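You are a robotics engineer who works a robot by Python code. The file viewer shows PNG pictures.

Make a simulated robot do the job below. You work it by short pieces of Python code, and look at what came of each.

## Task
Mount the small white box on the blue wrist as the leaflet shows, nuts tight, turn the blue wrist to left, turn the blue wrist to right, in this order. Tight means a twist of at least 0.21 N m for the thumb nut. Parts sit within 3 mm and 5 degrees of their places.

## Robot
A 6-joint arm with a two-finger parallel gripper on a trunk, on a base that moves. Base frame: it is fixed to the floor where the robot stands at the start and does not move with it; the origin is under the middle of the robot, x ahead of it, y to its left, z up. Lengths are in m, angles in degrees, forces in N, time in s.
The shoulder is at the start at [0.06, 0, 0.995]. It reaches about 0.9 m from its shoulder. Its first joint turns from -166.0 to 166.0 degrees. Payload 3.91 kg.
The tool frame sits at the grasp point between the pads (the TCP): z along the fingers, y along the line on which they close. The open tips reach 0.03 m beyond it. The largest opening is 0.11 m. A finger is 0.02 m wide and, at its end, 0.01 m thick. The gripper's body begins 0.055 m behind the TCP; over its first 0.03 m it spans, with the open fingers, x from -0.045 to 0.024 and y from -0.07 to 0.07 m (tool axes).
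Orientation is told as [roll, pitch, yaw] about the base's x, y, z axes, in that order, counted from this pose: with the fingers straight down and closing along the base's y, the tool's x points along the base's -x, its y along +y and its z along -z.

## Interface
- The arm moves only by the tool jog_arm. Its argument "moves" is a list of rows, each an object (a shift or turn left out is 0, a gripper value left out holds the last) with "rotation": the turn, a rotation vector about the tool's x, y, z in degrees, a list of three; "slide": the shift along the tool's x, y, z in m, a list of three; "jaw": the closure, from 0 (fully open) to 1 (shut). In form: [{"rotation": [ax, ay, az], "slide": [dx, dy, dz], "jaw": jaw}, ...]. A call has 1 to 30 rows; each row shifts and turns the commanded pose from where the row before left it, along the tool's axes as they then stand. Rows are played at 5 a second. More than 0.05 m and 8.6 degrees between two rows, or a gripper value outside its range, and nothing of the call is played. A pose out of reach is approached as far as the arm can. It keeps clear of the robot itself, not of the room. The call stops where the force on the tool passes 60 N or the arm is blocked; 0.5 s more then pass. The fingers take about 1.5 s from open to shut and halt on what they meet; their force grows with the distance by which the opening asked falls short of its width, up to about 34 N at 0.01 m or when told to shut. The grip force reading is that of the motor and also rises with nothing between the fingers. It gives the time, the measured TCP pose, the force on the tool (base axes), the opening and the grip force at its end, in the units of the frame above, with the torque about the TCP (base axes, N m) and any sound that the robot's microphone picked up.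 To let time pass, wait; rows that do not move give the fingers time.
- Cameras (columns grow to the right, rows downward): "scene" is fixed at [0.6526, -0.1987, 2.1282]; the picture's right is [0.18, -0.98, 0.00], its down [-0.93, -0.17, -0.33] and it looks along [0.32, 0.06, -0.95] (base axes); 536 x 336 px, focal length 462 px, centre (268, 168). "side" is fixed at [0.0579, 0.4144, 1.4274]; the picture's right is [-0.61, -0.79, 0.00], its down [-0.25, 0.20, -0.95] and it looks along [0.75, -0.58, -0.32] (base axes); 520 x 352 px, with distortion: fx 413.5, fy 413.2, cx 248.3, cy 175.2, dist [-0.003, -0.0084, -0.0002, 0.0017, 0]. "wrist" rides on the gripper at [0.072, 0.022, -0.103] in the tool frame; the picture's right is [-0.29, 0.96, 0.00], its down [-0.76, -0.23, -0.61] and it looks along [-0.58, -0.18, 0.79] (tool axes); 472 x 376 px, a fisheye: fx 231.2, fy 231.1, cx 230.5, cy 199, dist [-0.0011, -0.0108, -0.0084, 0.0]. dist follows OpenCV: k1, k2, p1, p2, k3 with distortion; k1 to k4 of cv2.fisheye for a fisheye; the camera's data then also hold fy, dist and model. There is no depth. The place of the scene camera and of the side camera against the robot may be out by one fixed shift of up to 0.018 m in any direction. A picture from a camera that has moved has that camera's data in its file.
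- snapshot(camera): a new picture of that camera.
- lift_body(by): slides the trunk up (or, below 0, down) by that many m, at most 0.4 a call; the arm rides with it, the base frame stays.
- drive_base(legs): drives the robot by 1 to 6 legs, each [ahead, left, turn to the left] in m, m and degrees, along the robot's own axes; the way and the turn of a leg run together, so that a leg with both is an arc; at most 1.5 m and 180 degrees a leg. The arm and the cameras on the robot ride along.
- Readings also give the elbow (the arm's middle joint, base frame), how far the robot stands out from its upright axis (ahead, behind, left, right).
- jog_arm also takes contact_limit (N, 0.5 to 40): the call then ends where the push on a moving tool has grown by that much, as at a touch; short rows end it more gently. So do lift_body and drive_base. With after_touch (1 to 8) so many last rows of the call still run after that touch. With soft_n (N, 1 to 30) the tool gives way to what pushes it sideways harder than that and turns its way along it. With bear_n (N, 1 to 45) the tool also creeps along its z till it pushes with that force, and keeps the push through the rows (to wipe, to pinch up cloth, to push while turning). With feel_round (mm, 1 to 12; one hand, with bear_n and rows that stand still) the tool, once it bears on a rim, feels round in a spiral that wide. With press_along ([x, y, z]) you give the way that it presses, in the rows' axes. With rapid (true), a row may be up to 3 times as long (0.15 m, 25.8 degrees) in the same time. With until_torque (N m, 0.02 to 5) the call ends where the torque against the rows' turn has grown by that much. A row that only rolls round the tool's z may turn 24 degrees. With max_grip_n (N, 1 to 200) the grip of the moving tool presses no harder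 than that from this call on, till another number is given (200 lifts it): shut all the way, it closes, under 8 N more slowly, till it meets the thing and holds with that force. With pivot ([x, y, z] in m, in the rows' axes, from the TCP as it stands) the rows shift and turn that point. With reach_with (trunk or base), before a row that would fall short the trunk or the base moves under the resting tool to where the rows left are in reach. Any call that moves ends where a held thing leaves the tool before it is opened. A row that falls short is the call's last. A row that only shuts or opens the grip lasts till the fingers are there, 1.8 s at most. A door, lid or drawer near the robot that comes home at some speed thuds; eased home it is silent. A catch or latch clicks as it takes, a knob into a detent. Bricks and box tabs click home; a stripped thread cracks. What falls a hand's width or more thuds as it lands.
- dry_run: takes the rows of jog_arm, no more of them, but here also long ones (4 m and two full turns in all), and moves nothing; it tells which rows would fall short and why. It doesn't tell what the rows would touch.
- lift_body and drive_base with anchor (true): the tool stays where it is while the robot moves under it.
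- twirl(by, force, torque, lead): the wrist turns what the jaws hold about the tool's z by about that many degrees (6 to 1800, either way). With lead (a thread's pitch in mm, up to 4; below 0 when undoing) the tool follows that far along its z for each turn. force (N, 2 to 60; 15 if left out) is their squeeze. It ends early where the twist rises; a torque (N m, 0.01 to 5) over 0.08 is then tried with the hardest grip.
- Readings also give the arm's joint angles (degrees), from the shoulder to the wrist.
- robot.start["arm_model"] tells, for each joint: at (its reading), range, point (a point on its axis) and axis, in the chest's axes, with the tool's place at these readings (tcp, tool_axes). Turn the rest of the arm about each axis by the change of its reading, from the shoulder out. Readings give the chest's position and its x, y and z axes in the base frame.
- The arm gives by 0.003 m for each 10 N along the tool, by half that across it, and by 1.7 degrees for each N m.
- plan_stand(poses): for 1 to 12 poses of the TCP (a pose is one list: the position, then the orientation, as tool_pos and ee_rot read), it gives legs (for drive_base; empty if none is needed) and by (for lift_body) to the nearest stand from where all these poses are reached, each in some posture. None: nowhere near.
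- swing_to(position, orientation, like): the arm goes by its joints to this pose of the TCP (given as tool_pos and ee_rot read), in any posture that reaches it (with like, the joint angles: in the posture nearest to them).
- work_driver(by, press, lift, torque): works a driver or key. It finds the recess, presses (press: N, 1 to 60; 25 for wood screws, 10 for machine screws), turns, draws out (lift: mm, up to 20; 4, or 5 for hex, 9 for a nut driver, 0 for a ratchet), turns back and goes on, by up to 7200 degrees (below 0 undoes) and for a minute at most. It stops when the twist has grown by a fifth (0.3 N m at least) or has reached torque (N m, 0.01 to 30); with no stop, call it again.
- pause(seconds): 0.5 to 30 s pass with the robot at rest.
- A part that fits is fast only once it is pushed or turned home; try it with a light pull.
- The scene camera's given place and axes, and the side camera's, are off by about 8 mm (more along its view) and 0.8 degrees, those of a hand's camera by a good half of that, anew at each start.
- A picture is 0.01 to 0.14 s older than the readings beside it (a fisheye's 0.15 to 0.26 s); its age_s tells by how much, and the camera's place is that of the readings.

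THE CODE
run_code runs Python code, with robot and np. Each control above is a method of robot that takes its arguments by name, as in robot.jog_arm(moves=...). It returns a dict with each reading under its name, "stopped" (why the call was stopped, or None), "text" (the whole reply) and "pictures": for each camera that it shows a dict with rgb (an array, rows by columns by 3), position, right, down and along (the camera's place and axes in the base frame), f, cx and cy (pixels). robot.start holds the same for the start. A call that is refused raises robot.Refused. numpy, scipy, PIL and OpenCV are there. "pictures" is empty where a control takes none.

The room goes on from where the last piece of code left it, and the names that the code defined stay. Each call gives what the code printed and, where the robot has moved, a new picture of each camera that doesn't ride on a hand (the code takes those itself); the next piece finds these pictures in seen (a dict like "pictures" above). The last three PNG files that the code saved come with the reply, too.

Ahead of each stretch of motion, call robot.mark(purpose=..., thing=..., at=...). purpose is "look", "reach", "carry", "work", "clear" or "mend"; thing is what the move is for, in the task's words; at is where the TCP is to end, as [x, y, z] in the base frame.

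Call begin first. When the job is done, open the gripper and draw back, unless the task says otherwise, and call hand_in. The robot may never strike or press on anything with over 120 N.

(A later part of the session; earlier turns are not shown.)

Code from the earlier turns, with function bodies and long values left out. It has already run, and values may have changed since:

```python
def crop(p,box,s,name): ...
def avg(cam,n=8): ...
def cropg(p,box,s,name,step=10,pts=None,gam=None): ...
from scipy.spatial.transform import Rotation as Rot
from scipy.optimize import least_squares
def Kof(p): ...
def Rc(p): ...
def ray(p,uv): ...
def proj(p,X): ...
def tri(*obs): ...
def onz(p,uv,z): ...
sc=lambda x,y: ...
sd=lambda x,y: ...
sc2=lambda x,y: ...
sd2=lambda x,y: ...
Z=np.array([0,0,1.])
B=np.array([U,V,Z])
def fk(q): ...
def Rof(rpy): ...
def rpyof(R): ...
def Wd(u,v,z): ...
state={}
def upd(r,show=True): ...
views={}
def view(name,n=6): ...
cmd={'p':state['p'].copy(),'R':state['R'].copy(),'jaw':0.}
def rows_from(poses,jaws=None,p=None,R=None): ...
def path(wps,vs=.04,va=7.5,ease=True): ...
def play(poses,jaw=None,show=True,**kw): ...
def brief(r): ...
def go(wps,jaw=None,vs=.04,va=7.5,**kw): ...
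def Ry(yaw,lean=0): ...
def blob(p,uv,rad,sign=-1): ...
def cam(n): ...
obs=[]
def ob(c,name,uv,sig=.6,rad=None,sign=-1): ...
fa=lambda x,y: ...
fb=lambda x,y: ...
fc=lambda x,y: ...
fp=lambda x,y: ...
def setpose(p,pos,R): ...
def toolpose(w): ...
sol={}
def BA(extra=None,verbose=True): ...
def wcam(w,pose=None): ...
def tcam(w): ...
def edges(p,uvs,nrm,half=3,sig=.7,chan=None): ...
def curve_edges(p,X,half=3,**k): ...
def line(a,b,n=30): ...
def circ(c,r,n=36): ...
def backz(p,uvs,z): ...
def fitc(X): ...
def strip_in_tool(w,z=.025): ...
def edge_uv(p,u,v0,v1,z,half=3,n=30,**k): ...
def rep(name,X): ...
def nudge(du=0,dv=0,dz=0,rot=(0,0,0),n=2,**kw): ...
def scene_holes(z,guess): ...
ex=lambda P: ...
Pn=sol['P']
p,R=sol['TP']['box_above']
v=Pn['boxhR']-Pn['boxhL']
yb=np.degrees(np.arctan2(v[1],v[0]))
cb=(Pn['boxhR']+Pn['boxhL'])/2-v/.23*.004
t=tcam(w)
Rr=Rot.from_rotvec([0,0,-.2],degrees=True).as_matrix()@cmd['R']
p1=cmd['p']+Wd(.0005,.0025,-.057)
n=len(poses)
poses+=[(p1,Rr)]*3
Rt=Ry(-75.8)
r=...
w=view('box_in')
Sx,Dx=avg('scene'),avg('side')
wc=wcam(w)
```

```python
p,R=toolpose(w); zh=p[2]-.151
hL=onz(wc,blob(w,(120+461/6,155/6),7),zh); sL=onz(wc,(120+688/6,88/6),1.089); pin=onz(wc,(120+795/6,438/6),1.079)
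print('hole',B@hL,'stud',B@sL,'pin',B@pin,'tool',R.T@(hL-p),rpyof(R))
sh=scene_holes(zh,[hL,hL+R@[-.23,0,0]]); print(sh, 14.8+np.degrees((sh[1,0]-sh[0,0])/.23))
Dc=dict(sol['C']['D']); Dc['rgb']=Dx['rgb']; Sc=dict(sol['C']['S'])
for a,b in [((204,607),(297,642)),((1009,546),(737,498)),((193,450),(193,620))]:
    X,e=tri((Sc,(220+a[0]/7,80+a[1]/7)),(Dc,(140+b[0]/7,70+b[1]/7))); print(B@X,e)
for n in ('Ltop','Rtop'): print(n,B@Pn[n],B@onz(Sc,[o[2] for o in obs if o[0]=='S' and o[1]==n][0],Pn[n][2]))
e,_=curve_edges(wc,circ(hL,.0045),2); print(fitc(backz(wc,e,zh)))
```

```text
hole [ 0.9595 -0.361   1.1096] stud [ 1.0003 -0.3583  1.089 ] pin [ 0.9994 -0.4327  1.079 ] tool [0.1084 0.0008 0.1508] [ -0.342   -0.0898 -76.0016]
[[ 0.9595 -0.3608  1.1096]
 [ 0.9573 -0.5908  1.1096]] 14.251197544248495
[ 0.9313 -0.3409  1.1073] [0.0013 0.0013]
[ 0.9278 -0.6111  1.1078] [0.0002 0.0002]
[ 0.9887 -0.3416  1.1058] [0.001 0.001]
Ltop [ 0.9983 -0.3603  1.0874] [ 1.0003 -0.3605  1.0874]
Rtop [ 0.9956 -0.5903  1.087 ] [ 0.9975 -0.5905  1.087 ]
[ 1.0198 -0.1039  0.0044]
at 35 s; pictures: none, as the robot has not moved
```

```python
bh=R.T@(hL-p)
Rr=Rot.from_rotvec([.2,0,0],degrees=True).as_matrix()@cmd['R']
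r=go([(cmd['p']+Wd(.03,.0005,-.006),Rr),(cmd['p']+Wd(.0396,.0006,-.013),Rr)],vs=.015)
def boxcheck(name):
    w=view(name); wc=wcam(w); p,R=toolpose(w); h=p+R@bh
    print('tool',B@h,B@(h+R@[-.23,0,0]),rpyof(R)); print(scene_holes(h[2],[h,h+R@[-.23,0,0]]))
    cropg(w,(182,12,212,40),28,'a.png',step=5,pts=proj(wc,circ(np.r_[h[:2],1.090],.0028,12)),gam=.7)
    cropg(avg('side'),(140,120,260,190),8,'b.png'); cropg(avg('scene'),(230,100,380,170),7,'c.png')
boxcheck('box_hover')
```

```text
t: 36.6 | tool_pos: [1.0828, -0.1988, 1.247] | ee_rot: [0.1, 0.3, -75.6] | contact_force: [0.2, 0.0, -4.4] | ft_torque: [-0.01, -0.01, 0.0] | width: 0.0555 | grip_force: 34.2 | joint angles: [-3.2, 32.3, 0.0, 50.8, 0.4, 96.8, 77.9] | joints allow a turn about the tool's z of: [90.0, -250.0] | chest position: [0.5174, -0.2206, 1.1197]
  uvz [ 0.9961 -0.4688  1.247 ] err mm [-0.4 -0.5 -2. ]
cam in tool [ 0.0722  0.0213 -0.1041] [-25.8776 -34.6729 102.4726]
tool [ 0.9976 -0.3599  1.0973] [ 0.9963 -0.5899  1.0961] [  0.1247   0.2826 -75.5357]
[[ 0.9989 -0.3597  1.0973]
 [ 0.9973 -0.5893  1.0973]]
at 37 s; pictures: scene, side, a.png, b.png, c.png
```

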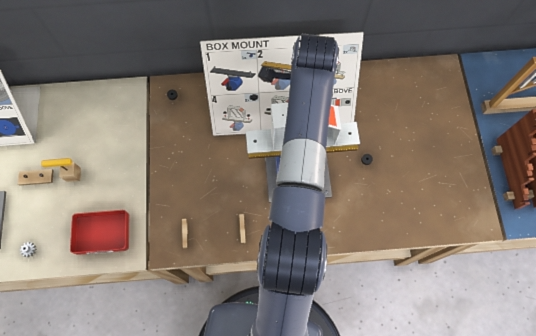

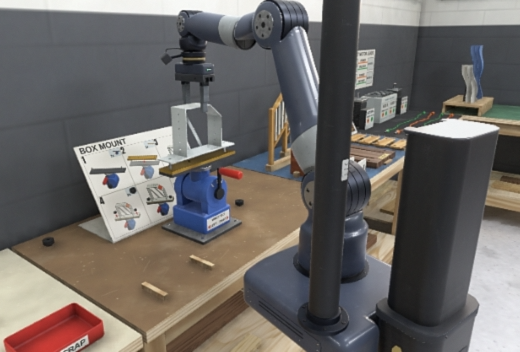

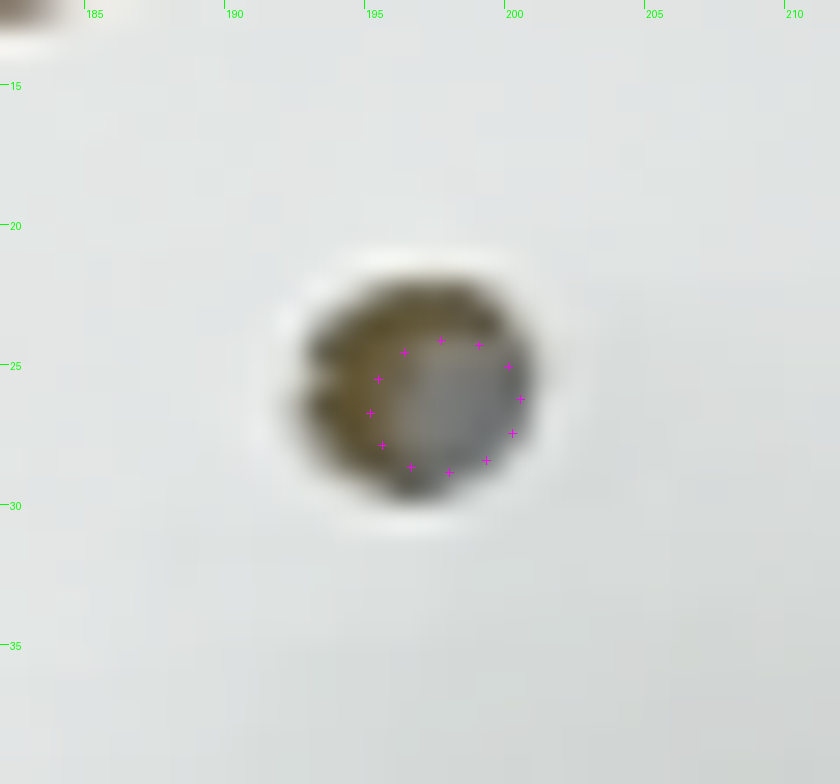

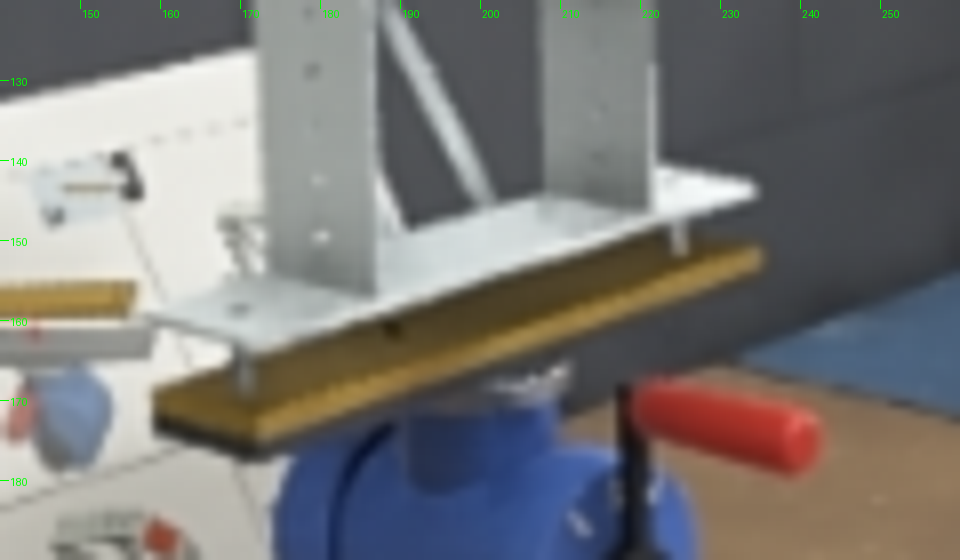

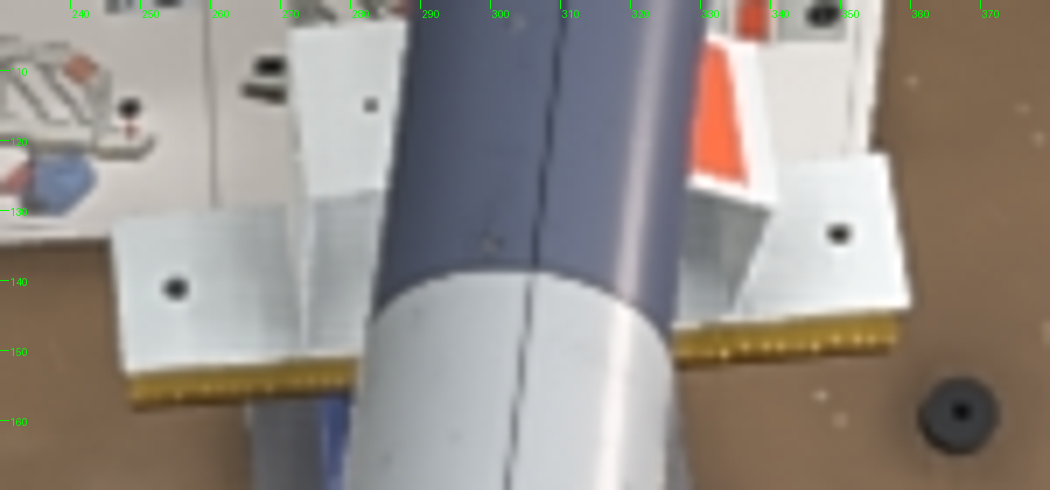

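```python
p0,Rr=cmd['p'].copy(),Rot.from_rotvec([0,0,-.12],degrees=True).as_matrix()@cmd['R']
poses=[(p0+Wd(.0003,-.0006,-.001),Rr)]+[(p0+Wd(.0003,-.0006,-.001-.003*i),Rr) for i in range(1,11)]
r=play(poses,contact_limit=7)
boxcheck('box_set')
```

```text
t: 39.2 | tool_pos: [1.0834, -0.1966, 1.2261] | ee_rot: [-0.1, 0.2, -76.0] | contact_force: [-0.1, -0.4, -3.4] | ft_torque: [-0.04, 0.0, -0.05] | width: 0.0555 | grip_force: 33.8 | joint angles: [-3.4, 32.5, 0.0, 54.4, 0.3, 93.1, 78.6] | joints allow a turn about the tool's z of: [90.0, -250.0] | chest position: [0.5174, -0.2206, 1.1197] | stopped in row 11: the force on the tool changed by as much as was asked; the commanded pose now lies on the row's line, as far along as the tool got
  uvz [ 0.9972 -0.4668  1.2261] err mm [0. 0. 0.]
cam in tool [ 0.0717  0.0218 -0.1011] [-25.8237 -34.6367 102.6022]
tool [ 0.9994 -0.3582  1.0747] [ 0.9962 -0.5882  1.0738] [ -0.0569   0.2116 -75.9927]
[[ 1.0036 -0.3599  1.0747]
 [ 0.9991 -0.5896  1.0747]]
at 39 s; pictures: scene, side, a.png, b.png, c.png
```

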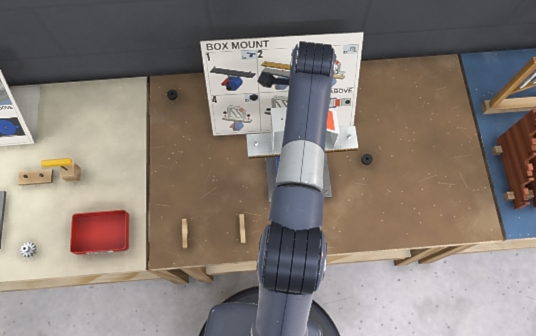

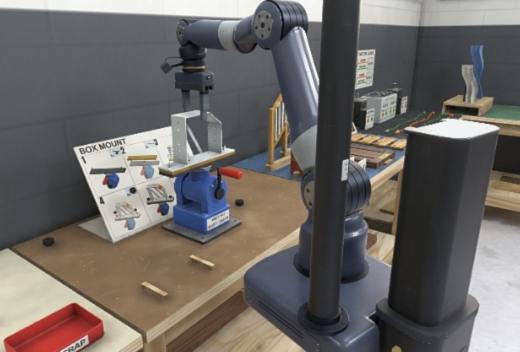

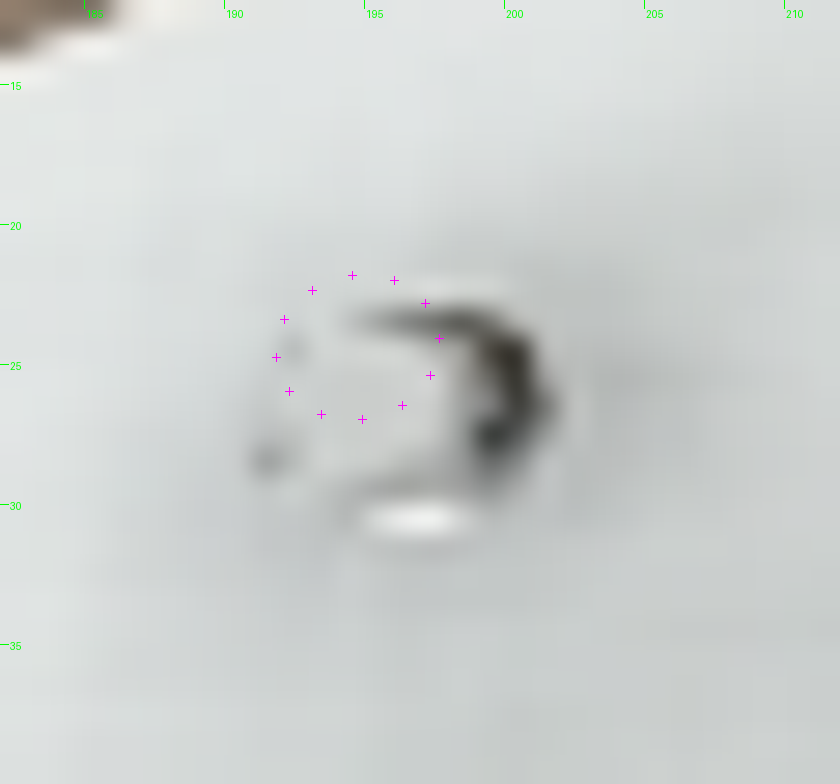

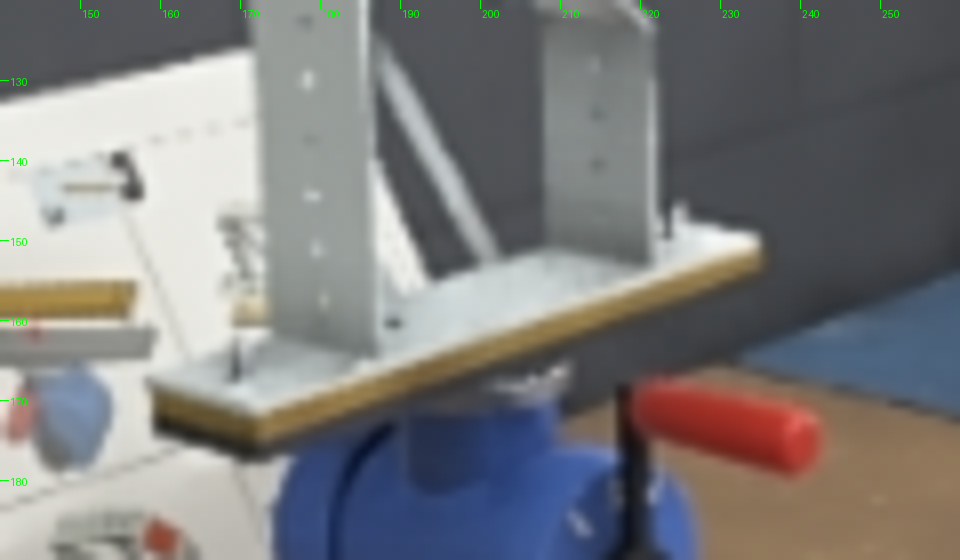

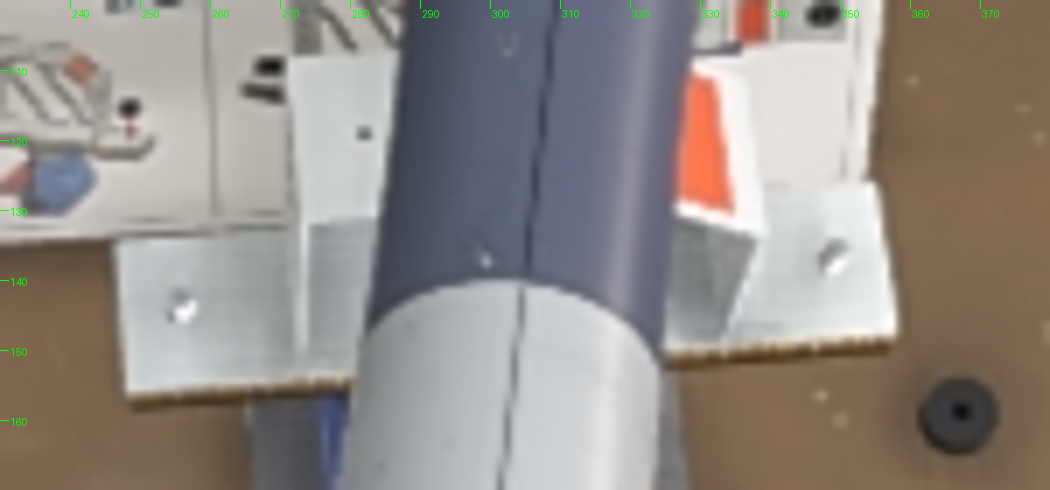

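```python
def boxpts(lo,hi,st=.005):
    g=[np.linspace(l,h,max(2,int((h-l)/st)+1)) for l,h in zip(lo,hi)]; X=np.stack(np.meshgrid(*g),-1).reshape(-1,3)
    return X[(np.isclose(X,lo)|np.isclose(X,hi)).any(1)]
def hand(wd):
    F=[]
    for s_ in(1,-1):
        F+=[boxpts([-.01,wd/2,.005],[.01,wd/2+.010,.03],.003)*[1,s_,1],boxpts([-.011,wd/2,-.05],[.011,wd/2+.016,.005],.004)*[1,s_,1]]
    Bd=[boxpts([-.045,-.074,-.115],[.026,.074,-.055],.006),boxpts([-.04,-.04,-.25],[.04,.04,-.115],.01),boxpts([.055,.005,-.14],[.108,.05,-.092],.008)]
    return np.vstack(F),np.vstack(Bd)
OB={'box':([.968,-.505,1.07],[1.027,-.399,1.211]),'boxR':([.967,-.552,1.07],[1.026,-.50,1.172]),'boxS':([.967,-.535,1.07],[1.026,-.50,1.2]),'plate':([.967,-.611,1.055],[1.028,-.339,1.0735]),'handle':([.84,-.49,1.0],[.93,-.463,1.068]),'wrist':([.925,-.535,.85],[1.08,-.42,1.055]),'table':([.75,-2,.8],[1.4,1,.849])}
def sdb(X,lo,hi):
    d=np.maximum(np.array(lo)-X,X-np.array(hi)); return np.linalg.norm(np.maximum(d,0),axis=1)+np.minimum(d.max(1),0)
def sdleaf(X):
    a=np.array([1.13,.85]);b=np.array([1.283,1.118]);d=(b-a)/np.linalg.norm(b-a); Y=X[:,[0,2]]-a
    return sdb(np.c_[Y@d,X[:,1],Y@[d[1],-d[0]]],[0,-.665,0],[.31,-.237,.004])
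def ik(p,R,q0=None):
    r=state['r']; cp=np.array(r['chest position']); cR=np.array(r['chest axes']).T
    q0=np.array(r['joint angles'] if q0 is None else q0,float)
    def f(q):
        a,b,_=fk(q); return np.r_[(cp+cR@a-p)*10,Rot.from_matrix(R.T@cR@b).as_rotvec(),q[2]]
    s=least_squares(f,q0); return s.x,np.linalg.norm(s.fun),cp+fk(s.x)[2]@cR.T
def clear(p,R,wd,q0=None):
    F,Bd=hand(wd); q,e,J=ik(p,R,q0); out={}
    for n,X,rad in(('fing',p+F@R.T,0),('body',p+Bd@R.T,0),('arm',np.r_[line(J[1],J[3]),line(J[4],J[5])],.052)):
        X=X@B.T; d={k:sdb(X,*o).min()-rad for k,o in OB.items()}; d['leaf']=sdleaf(X).min()-rad
        k=sorted(d,key=d.get)[:2 if n=='fing' else 1]; out[n]=[(a,int(d[a]*1000)) for a in k]
    return q,e,out
NC=np.array([.0045,0,.0278])
for nm,yc in(('Ltop',-75.8),('Rtop',104.2)):
    q=None if yc<0 else [10,50,0,50,30,60,-30]
    for d in(-90,-75,-60,-30,0,30,60,75,90):
        R=Ry(yc+d,35); p=np.r_[Pn[nm][:2],1.081]-R@NC; q,e,o=clear(p,R,.038,q); print(nm,d,q.round(),round(e,3),o)
R=Ry(26,35); q,e,o=clear(np.r_[Pn['nutL'][:2],.8565]-R@NC,R,.05,[-30,60,0,30,0,50,0]); print(q.round(),e,o)
wg=wcam(views['box_grip']); c=onz(wg,fa(1068,606),.864); print(B@c)
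cropg(views['box_grip'],(345,150,385,190),22,'a.png',step=5,gam=.6,pts=np.r_[proj(wg,circ(c,.015,16)),proj(wg,circ(c-[0,0,.015],.015,16))])
```

```text
Ltop -90 [-16.  59.   0.  37.   0. 120. 181.] 0.0 {'fing': [('plate', 2), ('box', 3)], 'body': [('box', -22)], 'arm': [('box', 29)]}
Ltop -75 [-19.  58.  -0.  38.  -7. 118. 167.] 0.0 {'fing': [('plate', 2), ('box', 4)], 'body': [('box', -8)], 'arm': [('box', 46)]}
Ltop -60 [-22.  56.   0.  42. -14. 114. 154.] 0.0 {'fing': [('plate', 2), ('box', 6)], 'body': [('box', 1)], 'arm': [('box', 67)]}
Ltop -30 [-27.  49.   0.  55. -26. 100. 133.] 0.0 {'fing': [('plate', 2), ('box', 12)], 'body': [('box', 25)], 'arm': [('box', 105)]}
Ltop 0 [-30.  40.   0.  70. -34.  82. 114.] 0.0 {'fing': [('plate', 2), ('box', 25)], 'body': [('box', 45)], 'arm': [('box', 124)]}
Ltop 30 [-30.  30.   0.  85. -40.  61.  94.] 0.0 {'fing': [('plate', 2), ('box', 12)], 'body': [('box', 25)], 'arm': [('box', 115)]}
Ltop 60 [-26.  23.   0.  97. -37.  38.  66.] 0.0 {'fing': [('plate', 2), ('box', 7)], 'body': [('box', 0)], 'arm': [('box', 95)]}
Ltop 75 [-21.  20.   0. 100. -26.  29.  40.] 0.0 {'fing': [('plate', 2), ('box', 5)], 'body': [('box', -8)], 'arm': [('box', 83)]}
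Ltop 90 [-16.  20.   0. 101.  -1.  24.   2.] 0.0 {'fing': [('plate', 2), ('box', 3)], 'body': [('box', -22)], 'arm': [('box', 72)]}
Rtop -90 [ 16.  28.  -0.  89.  31.  36. -52.] 0.0 {'fing': [('plate', 2), ('boxR', 3)], 'body': [('boxS', -16)], 'arm': [('boxS', 84)]}
Rtop -75 [ 20.  31.  -0.  85.  37.  46. -72.] 0.0 {'fing': [('plate', 2), ('boxR', 4)], 'body': [('boxS', -5)], 'arm': [('boxS', 98)]}
Rtop -60 [ 22.  35.  -0.  78.  39.  58. -85.] 0.0 {'fing': [('plate', 2), ('boxR', 6)], 'body': [('boxR', 5)], 'arm': [('boxS', 111)]}
Rtop -30 [  23.   45.    0.   62.   35.   81. -106.] 0.0 {'fing': [('plate', 2), ('boxR', 12)], 'body': [('boxR', 25)], 'arm': [('boxS', 127)]}
Rtop 0 [  20.   55.    0.   43.   29.  102. -124.] 0.0 {'fing': [('plate', 2), ('boxR', 24)], 'body': [('boxR', 45)], 'arm': [('boxS', 110)]}
Rtop 30 [  16.   65.   -0.   24.   19.  121. -146.] 0.0 {'fing': [('plate', 2), ('boxR', 12)], 'body': [('boxR', 26)], 'arm': [('boxS', 67)]}
Rtop 60 [  10.   72.    0.   11.    4.  132. -174.] 0.0 {'fing': [('plate', 2), ('boxR', 6)], 'body': [('boxR', 5)], 'arm': [('boxS', 17)]}
Rtop 75 [   7.   72.   -0.   11.   -6.  132. -190.] 0.0 {'fing': [('plate', 2), ('boxR', 4)], 'body': [('boxS', -5)], 'arm': [('boxS', 5)]}
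Rtop 90 [   5.   69.    0.   17.  -14.  127. -205.] 0.0 {'fing': [('plate', 2), ('boxR', 3)], 'body': [('boxS', -16)], 'arm': [('box', 5)]}
[-34.  88.  -0.  16.  -6.  41.  11.] 1.1230966393845924e-08 {'fing': [('table', 2), ('leaf', 85)], 'body': [('leaf', 25)], 'arm': [('leaf', 73)]}
[ 1.01   -0.6807  0.864 ]
at 39 s; pictures: a.png
```

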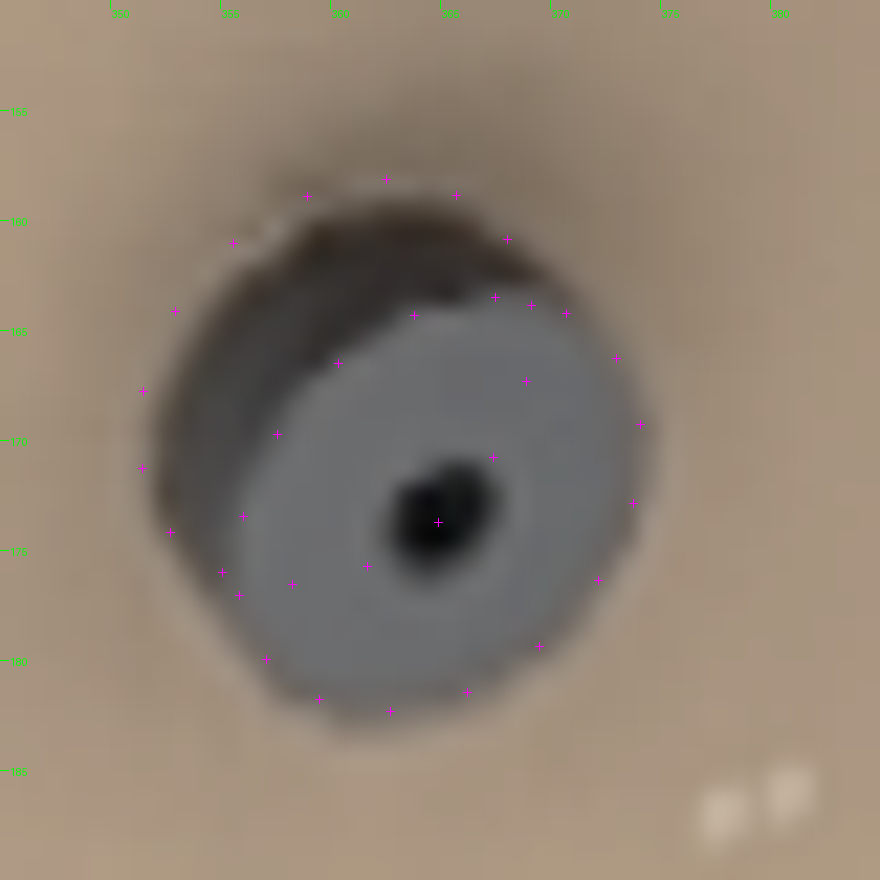

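```python
LEAN=45
up=Ry(0,LEAN).T@Z; NC=np.array([.0085,0,.03])+up*.003; print(NC)
for nm,yc in(('Ltop',-75.8),('Rtop',104.2)):
    q=None if yc<0 else [10,50,0,50,30,60,-30]
    for d in(-70,-60,-50,-30,0,15,30,50,60,70):
        R=Ry(yc+d,LEAN); p=np.r_[Pn[nm][:2],1.080]-R@NC; q,e,o=clear(p,R,.04,q); print(nm,d,q.round(),round(e,3),o)
for y in (15,20):
    R=Ry(y,LEAN); q,e,o=clear(np.r_[Pn['nutL'][:2],.8555]-R@NC,R,.05,[-30,60,0,30,0,50,0]); print(q.round(),e,o)
```

```text
[0.0064 0.     0.0279]
Ltop -70 [-20.  65.   0.  29. -13. 130. 161.] 0.0 {'fing': [('plate', 2), ('box', 6)], 'body': [('box', 8)], 'arm': [('box', 39)]}
Ltop -60 [-23.  63.  -0.  33. -19. 125. 152.] 0.0 {'fing': [('plate', 2), ('box', 6)], 'body': [('box', 16)], 'arm': [('box', 58)]}
Ltop -50 [-25.  60.   0.  38. -24. 120. 145.] 0.0 {'fing': [('plate', 2), ('box', 7)], 'body': [('box', 24)], 'arm': [('box', 77)]}
Ltop -30 [-29.  54.   0.  50. -32. 108. 133.] 0.0 {'fing': [('plate', 2), ('box', 12)], 'body': [('box', 40)], 'arm': [('box', 110)]}
Ltop 0 [-34.  43.  -0.  70. -42.  86. 119.] 0.0 {'fing': [('plate', 2), ('box', 25)], 'body': [('box', 60)], 'arm': [('box', 140)]}
Ltop 15 [-35.  37.  -0.  79. -47.  74. 112.] 0.0 {'fing': [('plate', 2), ('box', 18)], 'body': [('box', 52)], 'arm': [('box', 143)]}
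Ltop 30 [-34.  32.   0.  88. -52.  62. 106.] 0.0 {'fing': [('plate', 2), ('box', 12)], 'body': [('box', 41)], 'arm': [('box', 136)]}
Ltop 50 [-31.  25.  -0.  99. -58.  44.  96.] 0.0 {'fing': [('plate', 2), ('box', 7)], 'body': [('box', 24)], 'arm': [('box', 121)]}
Ltop 60 [-29.  22.   0. 103. -60.  34.  89.] 0.0 {'fing': [('plate', 2), ('box', 6)], 'body': [('box', 15)], 'arm': [('box', 113)]}
Ltop 70 [-25.  20.   0. 106. -59.  24.  79.] 0.0 {'fing': [('plate', 2), ('box', 5)], 'body': [('box', 7)], 'arm': [('box', 105)]}
Rtop -70 [ 24.  32.  -0.  88.  55.  48. -93.] 0.0 {'fing': [('plate', 2), ('boxR', 5)], 'body': [('boxR', 8)], 'arm': [('boxS', 118)]}
Rtop -60 [ 25.  35.   0.  83.  52.  57. -98.] 0.0 {'fing': [('plate', 2), ('boxR', 5)], 'body': [('boxR', 16)], 'arm': [('boxR', 126)]}
Rtop -50 [  26.   39.   -0.   76.   50.   66. -103.] 0.0 {'fing': [('plate', 2), ('boxR', 6)], 'body': [('boxR', 24)], 'arm': [('boxR', 134)]}
Rtop -30 [  26.   47.    0.   63.   44.   84. -112.] 0.0 {'fing': [('plate', 2), ('boxR', 11)], 'body': [('boxR', 40)], 'arm': [('boxR', 141)]}
Rtop 0 [  23.   60.    0.   39.   36.  109. -124.] 0.0 {'fing': [('plate', 2), ('boxR', 24)], 'body': [('boxR', 60)], 'arm': [('boxS', 116)]}
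Rtop 15 [  20.   67.   -0.   25.   32.  121. -131.] 0.0 {'fing': [('plate', 2), ('boxR', 18)], 'body': [('boxR', 51)], 'arm': [('boxS', 90)]}
Rtop 30 [  17.   75.    0.    9.   27.  134. -140.] 0.0 {'fing': [('plate', 2), ('boxR', 12)], 'body': [('boxR', 40)], 'arm': [('boxR', 55)]}
Rtop 50 [  13.   84.    0.  -10.   17.  147. -157.] 0.059 {'fing': [('plate', 2), ('boxR', 7)], 'body': [('boxR', 24)], 'arm': [('boxR', 9)]}
Rtop 60 [  11.   83.   -0.  -10.    6.  147. -171.] 0.085 {'fing': [('plate', 2), ('boxR', 5)], 'body': [('boxR', 15)], 'arm': [('boxR', -6)]}
Rtop 70 [   8.   83.   -0.  -10.   -5.  147. -186.] 0.086 {'fing': [('plate', 2), ('boxR', 5)], 'body': [('boxR', 8)], 'arm': [('boxS', -22)]}
[-37.  85.   0.  28. -33.  28.  45.] 1.0218756870584972e-08 {'fing': [('table', 2), ('leaf', 87)], 'body': [('table', 19)], 'arm': [('leaf', 102)]}
[-36.  84.  -0.  30. -27.  25.  35.] 6.632859641789023e-09 {'fing': [('table', 2), ('leaf', 84)], 'body': [('table', 19)], 'arm': [('leaf', 91)]}
at 39 s; pictures: none, as the robot has not moved
```

```python
LEAN=40
up=Ry(0,LEAN).T@Z; NC=np.array([.0075,0,.03])+up*.003; print(NC)
Rn=Ry(21,LEAN); pn=np.r_[Pn['nutL'][:2],.8555]-Rn@NC; pre=pn-Rn[:,2]*.035+[0,0,.02]
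p0,Rr=cmd['p'].copy(),cmd['R']; p1=p0+Wd(0,-.0007,-.0007)
save=dict(cmd); cmd['p']=p1
poses=path([(p1+Wd(0,.005,.04),Rr),(Wd(1.02,-.31,1.255),Ry(-45,10)),(Wd(1.13,-.14,1.08),Ry(5,30)),(pre,Rn)])
q=None
for p,R in poses[1::2]:
    q,e,o=clear(p,R,.083,q); print(B@p,q.round(),round(e,3),o)
cmd.update(save)
print(robot.dry_run(moves=rows_from(poses))['text'])
```

```text
[0.0056 0.     0.0277]
[ 0.9973 -0.4612  1.2654] [ -4.  32.   0.  48.  -0. 100.  78.] 0.0 {'fing': [('box', 27), ('boxS', 46)], 'body': [('box', 109)], 'arm': [('box', 198)]}
[ 1.0042 -0.4004  1.2625] [-13.  31.  -0.  51.  -4.  96.  72.] 0.0 {'fing': [('box', 21), ('boxS', 82)], 'body': [('box', 105)], 'arm': [('box', 197)]}
[ 1.0182 -0.3174  1.2559] [-24.  32.  -0.  50.  -9.  94.  69.] 0.0 {'fing': [('box', 47), ('boxS', 147)], 'body': [('box', 107)], 'arm': [('box', 208)]}
[ 1.0394 -0.2576  1.2336] [-31.  34.   0.  52. -12.  86.  63.] 0.0 {'fing': [('box', 94), ('plate', 136)], 'body': [('box', 109)], 'arm': [('box', 216)]}
[ 1.0708 -0.2027  1.1842] [-37.  39.   0.  53. -16.  74.  57.] 0.0 {'fing': [('plate', 122), ('box', 143)], 'body': [('box', 127)], 'arm': [('box', 211)]}
[ 1.1061 -0.1595  1.1227] [-39.  46.  -0.  54. -19.  61.  50.] 0.0 {'fing': [('leaf', 141), ('plate', 143)], 'body': [('plate', 151)], 'arm': [('box', 201)]}
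[ 1.1398 -0.1348  1.0635] [-40.  53.  -0.  54. -22.  48.  43.] 0.0 {'fing': [('leaf', 86), ('plate', 169)], 'body': [('leaf', 135)], 'arm': [('box', 186)]}
[ 1.1831 -0.1225  1.0011] [-39.  62.   0.  48. -22.  38.  38.] 0.0 {'fing': [('leaf', 60), ('table', 121)], 'body': [('leaf', 72)], 'arm': [('box', 167)]}
[ 1.2281 -0.1218  0.9407] [-37.  73.   0.  39. -19.  31.  29.] 0.0 {'fing': [('leaf', 54), ('table', 62)], 'body': [('leaf', 38)], 'arm': [('plate', 123)]}
every row is in reach
at 39 s; pictures: scene, side
```

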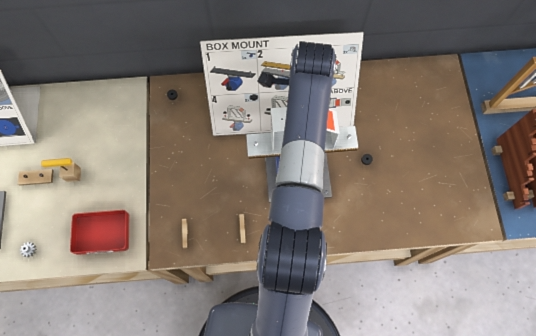

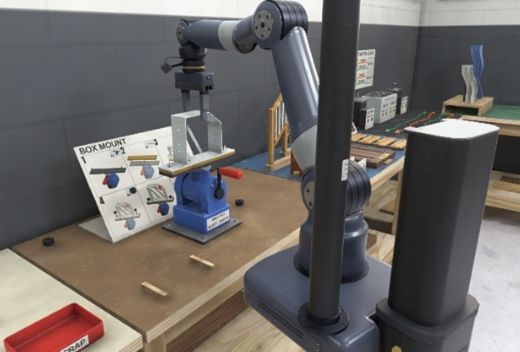

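```python
robot.mark(purpose='clear',thing='small white box',at=[float(x) for x in p1+[0,0,.04]])
r=upd(robot.jog_arm(moves=rows_from([(p1,Rr),(p1,Rr)],[None,.33])),False); cmd['p']=p1; brief(r)
robot.mark(purpose='reach',thing='thumb nut',at=[float(x) for x in pn])
r=upd(robot.jog_arm(moves=rows_from(poses,[.33]*5+[.52]*(len(poses)-5))),False); cmd['p'],cmd['R']=poses[-1]; brief(r)
w=view('nutL_pre'); wc=wcam(w)
cropg(w,(140,70,330,250),6,'a.png',step=10,gam=.7,pts=np.r_[proj(wc,circ(Pn['nutL'],.0155,16)),proj(wc,Pn['nutL'])])
cropg(avg('side'),(10,100,270,290),4.5,'b.png')
```

```text
t: 39.8 | tool_pos: [1.0824, -0.1977, 1.2258] | ee_rot: [-0.2, 0.2, -76.0] | contact_force: [-0.7, -0.3, -0.8] | ft_torque: [0.02, -0.01, -0.01] | width: 0.0737 | grip_force: 0.0 | joint angles: [-3.4, 32.5, 0.0, 54.6, 0.2, 93.0, 78.5] | joints allow a turn about the tool's z of: [90.0, -250.0] | chest position: [0.5171, -0.2206, 1.1198]
  uvz [ 0.996  -0.4676  1.2258] err mm [-1.2 -0.4  0.4]
t: 44.2 | tool_pos: [1.2278, 0.1983, 0.9263] | ee_rot: [-0.1, -40.1, 20.9] | contact_force: [-0.4, -0.2, 0.2] | ft_torque: [0.03, -0.01, 0.01] | width: 0.0528 | grip_force: 0.0 | joint angles: [-36.0, 75.7, 0.0, 36.6, -18.8, 29.7, 27.4] | joints allow a turn about the tool's z of: [140.0, -200.0] | chest position: [0.5159, -0.2178, 1.1198]
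  uvz [ 1.2377 -0.1219  0.9263] err mm [-0.7  1.1 -0.8]
cam in tool [ 0.0732  0.023  -0.1013] [-25.8893 -34.7648 102.527 ]
at 44 s; pictures: scene, side, a.png, b.png
```

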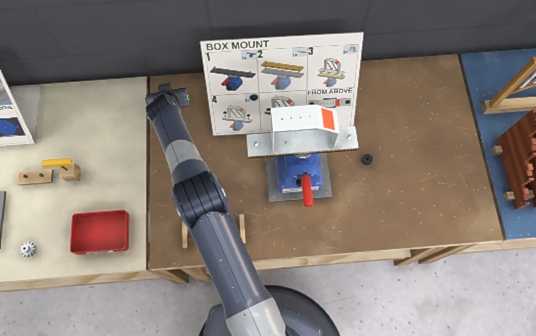

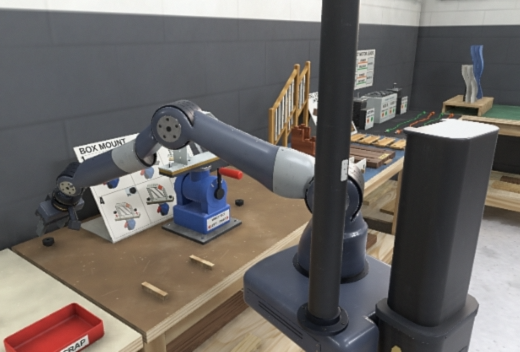

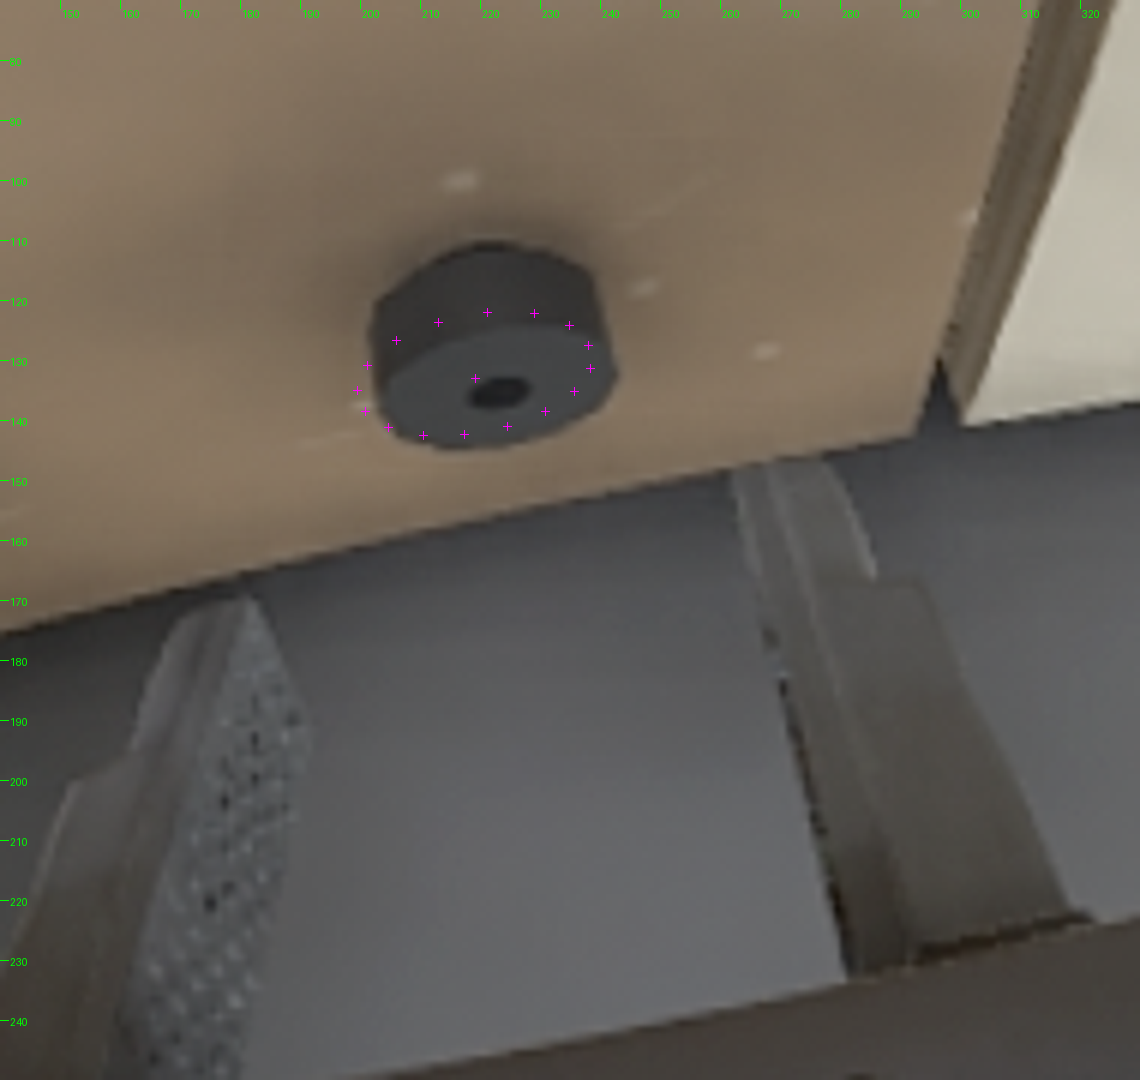

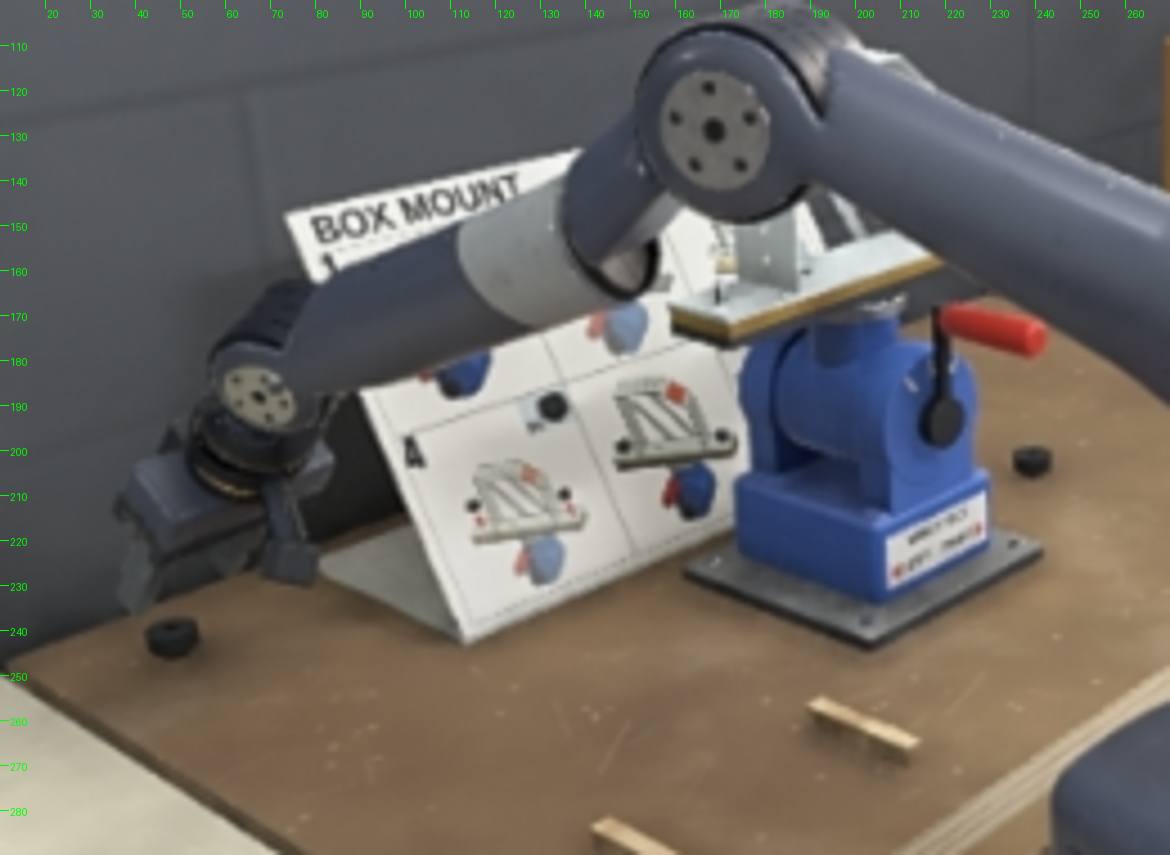

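```python
from scipy.spatial import ConvexHull
def nut_outline(pc,c,r,h,ax=None,n=72):
    ax=Z if ax is None else ax/np.linalg.norm(ax); a=np.cross(ax,[0,1,0.]);a/=np.linalg.norm(a);b=np.cross(ax,a); t=np.linspace(0,2*np.pi,n,endpoint=False)
    ring=r*(np.outer(np.cos(t),a)+np.outer(np.sin(t),b)); uv=proj(pc,np.r_[c+ring-ax*h/2,c+ring+ax*h/2]); H=ConvexHull(uv); return uv[H.vertices],H.equations
def resample(P,n):
    P=np.r_[P,P[:1]]; s=np.r_[0,np.cumsum(np.linalg.norm(np.diff(P,axis=0),axis=1))]; t=np.linspace(0,s[-1],n,endpoint=False); return np.c_[np.interp(t,s,P[:,0]),np.interp(t,s,P[:,1])]
def outline_edges(pc,P,half):
    P=resample(P,70); tg=np.roll(P,-1,0)-np.roll(P,1,0); tg/=np.linalg.norm(tg,axis=1)[:,None]; return edges(pc,P,np.c_[-tg[:,1],tg[:,0]],half,sig=.5)
def fit_table_nut(wc,huv,zt=.849):
    c=onz(wc,huv,zt+.014); x=np.r_[c[:2],.016,.014]
    for half in(3,2,1.5):
        e,st=outline_edges(wc,nut_outline(wc,np.r_[x[:2],zt+x[3]/2],x[2],x[3])[0],half)
        def f(x):
            E=nut_outline(wc,np.r_[x[:2],zt+x[3]/2],x[2],x[3])[1]; return np.r_[(e@E[:,:2].T+E[:,2]).max(1),2*(proj(wc,np.r_[x[:2],zt+x[3]])[0]-huv)]
        s=least_squares(f,x,loss='soft_l1',f_scale=.3,x_scale=.001); x=s.x
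    print('nut',B@np.r_[x[:2],zt],'r,h',x[2:],'rms',np.std(s.fun)); return x,e
huv=np.array(blob(w,(223,135.2),7.5)); print(huv)
x,e=fit_table_nut(wc,np.array([223.1,135.2]))
cropg(w,(190,100,255,155),14,'a.png',step=10,gam=.5,pts=e)
p,R=toolpose(w); print(B@p,B@cmd['p'])
```

```text
[223.2767 135.5583]
nut [ 1.2824 -0.1171  0.849 ] r,h [0.0165 0.0132] rms 0.40733463203845083
[ 1.2379 -0.1213  0.9255] [ 1.2381 -0.1232  0.9271]
at 44 s; pictures: a.png
```

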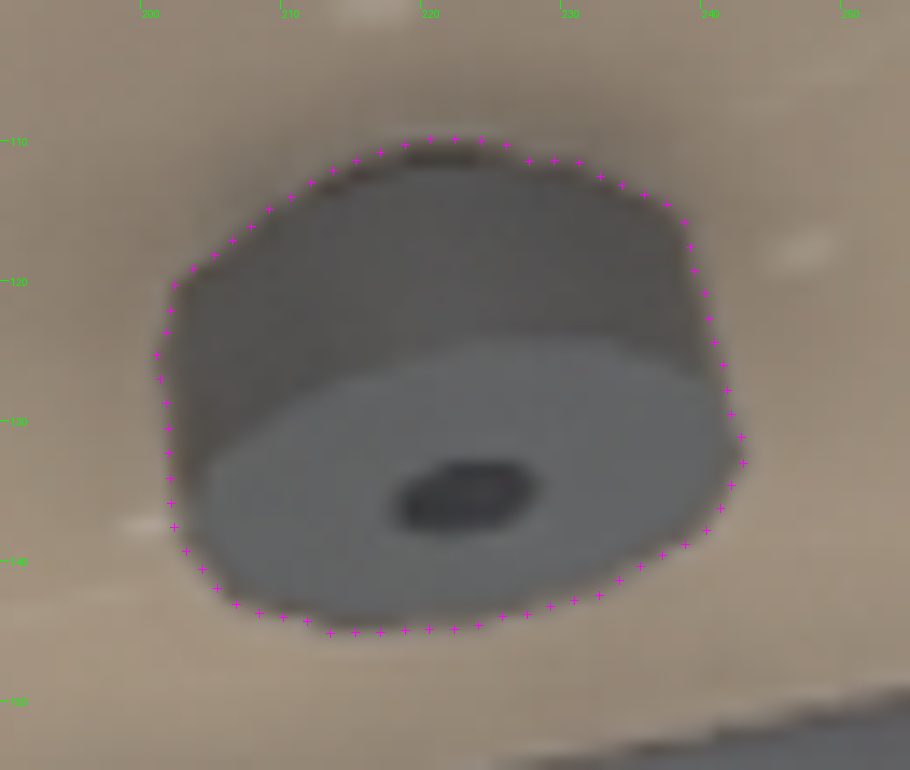

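```python
pn=Wd(1.2775,-.1172,.8555)-Rn@NC
off=(cmd['p']-p)*.6
r=go([(pn+off+[0,0,.002],Rn)],vs=.02)
w=view('nutL_at'); wc=wcam(w); p,R=toolpose(w); print(B@(p+R@NC))
cropg(w,(160,115,300,215),8,'a.png',step=10,gam=.6,pts=np.r_[proj(wc,circ(p+R@NC+[0,0,.0065],.016,16)),proj(wc,p+R@NC+[0,0,.0065])])
cropg(avg('side'),(20,200,100,270),14,'b.png',gam=.7)
```

```text
t: 45.5 | tool_pos: [1.2528, 0.2066, 0.8849] | ee_rot: [-0.1, -39.9, 21.4] | contact_force: [0.4, 0.3, 0.2] | ft_torque: [-0.01, -0.03, 0.0] | width: 0.0528 | grip_force: 0.0 | joint angles: [-35.2, 85.7, 0.0, 22.7, -15.4, 33.2, 23.0] | joints allow a turn about the tool's z of: [150.0, -190.0] | chest position: [0.5161, -0.2178, 1.1198]
  uvz [ 1.264  -0.1203  0.8849] err mm [ 0.  -0.5  1.6]
cam in tool [ 0.0735  0.0221 -0.1025] [-25.9047 -34.9112 102.4338]
[ 1.2773 -0.1188  0.8598]
at 46 s; pictures: scene, side, a.png, b.png
```

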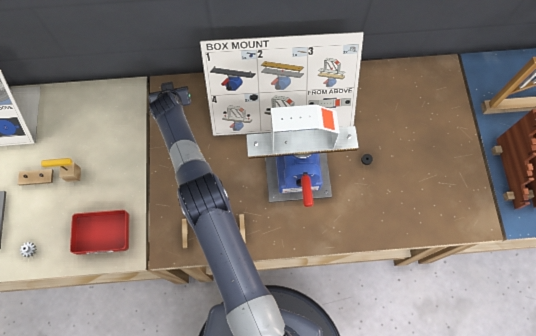

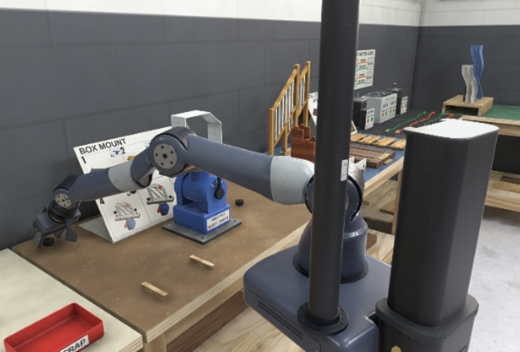

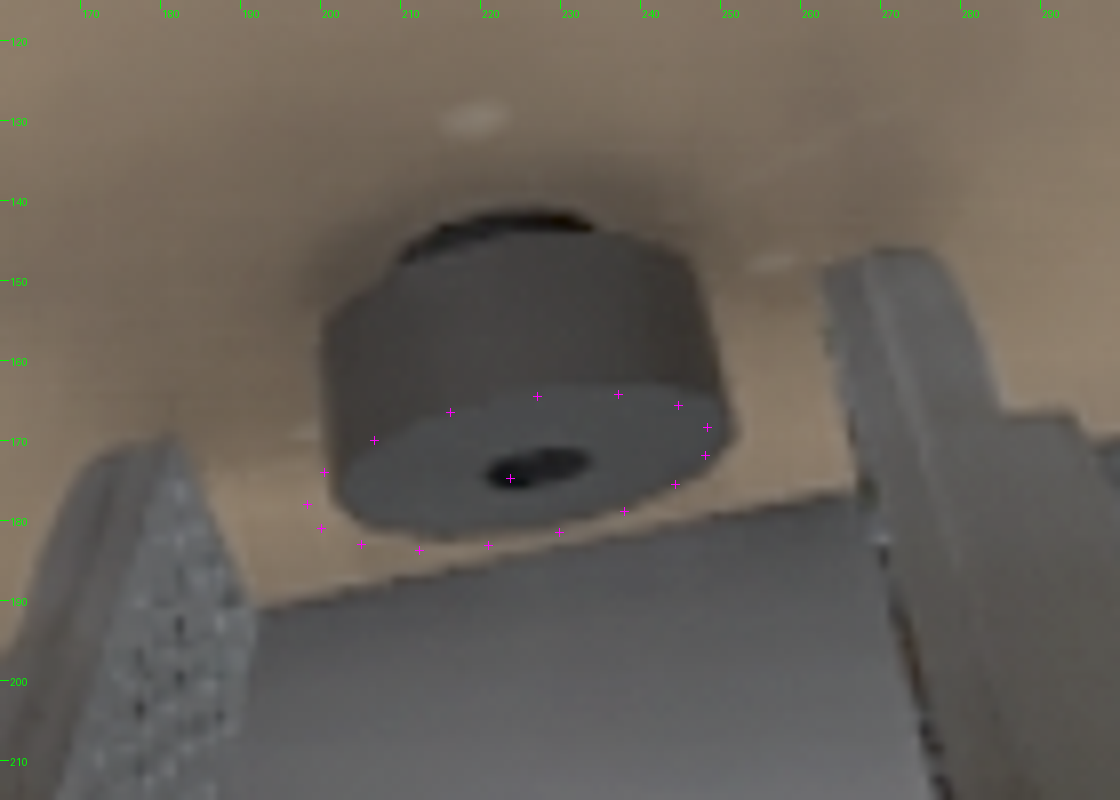

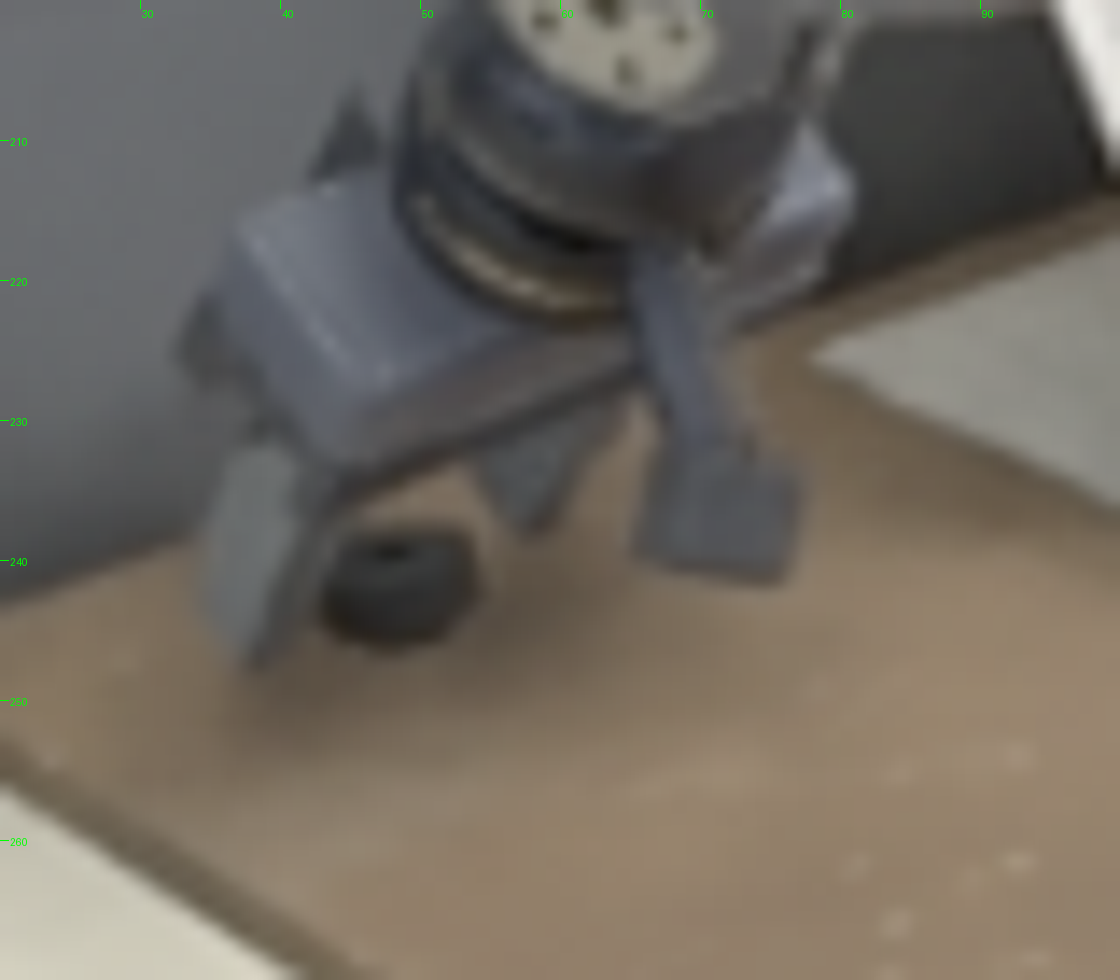

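```python
Rr=cmd['R']; p1=cmd['p']+Rr[:,1]*.002+[0,0,-.0018]
r=upd(robot.jog_arm(moves=rows_from([(p1,Rr),(p1,Rr),(p1,Rr)],[.6,.6,1])),False); cmd['p']=p1; brief(r)
w=view('nutL_grip'); wc=wcam(w); p,R=toolpose(w); print(B@(p+R@NC))
cropg(w,(160,115,300,215),8,'a.png',step=10,gam=.6,pts=np.r_[proj(wc,circ(p+R@NC+[0,0,.0075],.016,16)),proj(wc,p+R@NC+[0,0,.0075])])
```

```text
t: 46.6 | tool_pos: [1.2516, 0.2077, 0.8829] | ee_rot: [-0.3, -39.7, 21.5] | contact_force: [0.1, 0.6, 1.2] | mean force: [0.24, -0.22, -0.02] | ft_torque: [0.01, 0.03, 0.0] | width: 0.0306 | grip_force: 33.9 | joint angles: [-35.4, 86.0, 0.0, 22.3, -15.6, 33.5, 23.2] | joints allow a turn about the tool's z of: [150.0, -190.0] | chest position: [0.516, -0.2177, 1.1198]
  uvz [ 1.2631 -0.1189  0.8829] err mm [-0.5 -1.3  1.4]
cam in tool [ 0.0727  0.0213 -0.1019] [-25.9257 -34.7546 102.6397]
[ 1.2768 -0.1177  0.8576]
at 47 s; pictures: scene, side, a.png
```

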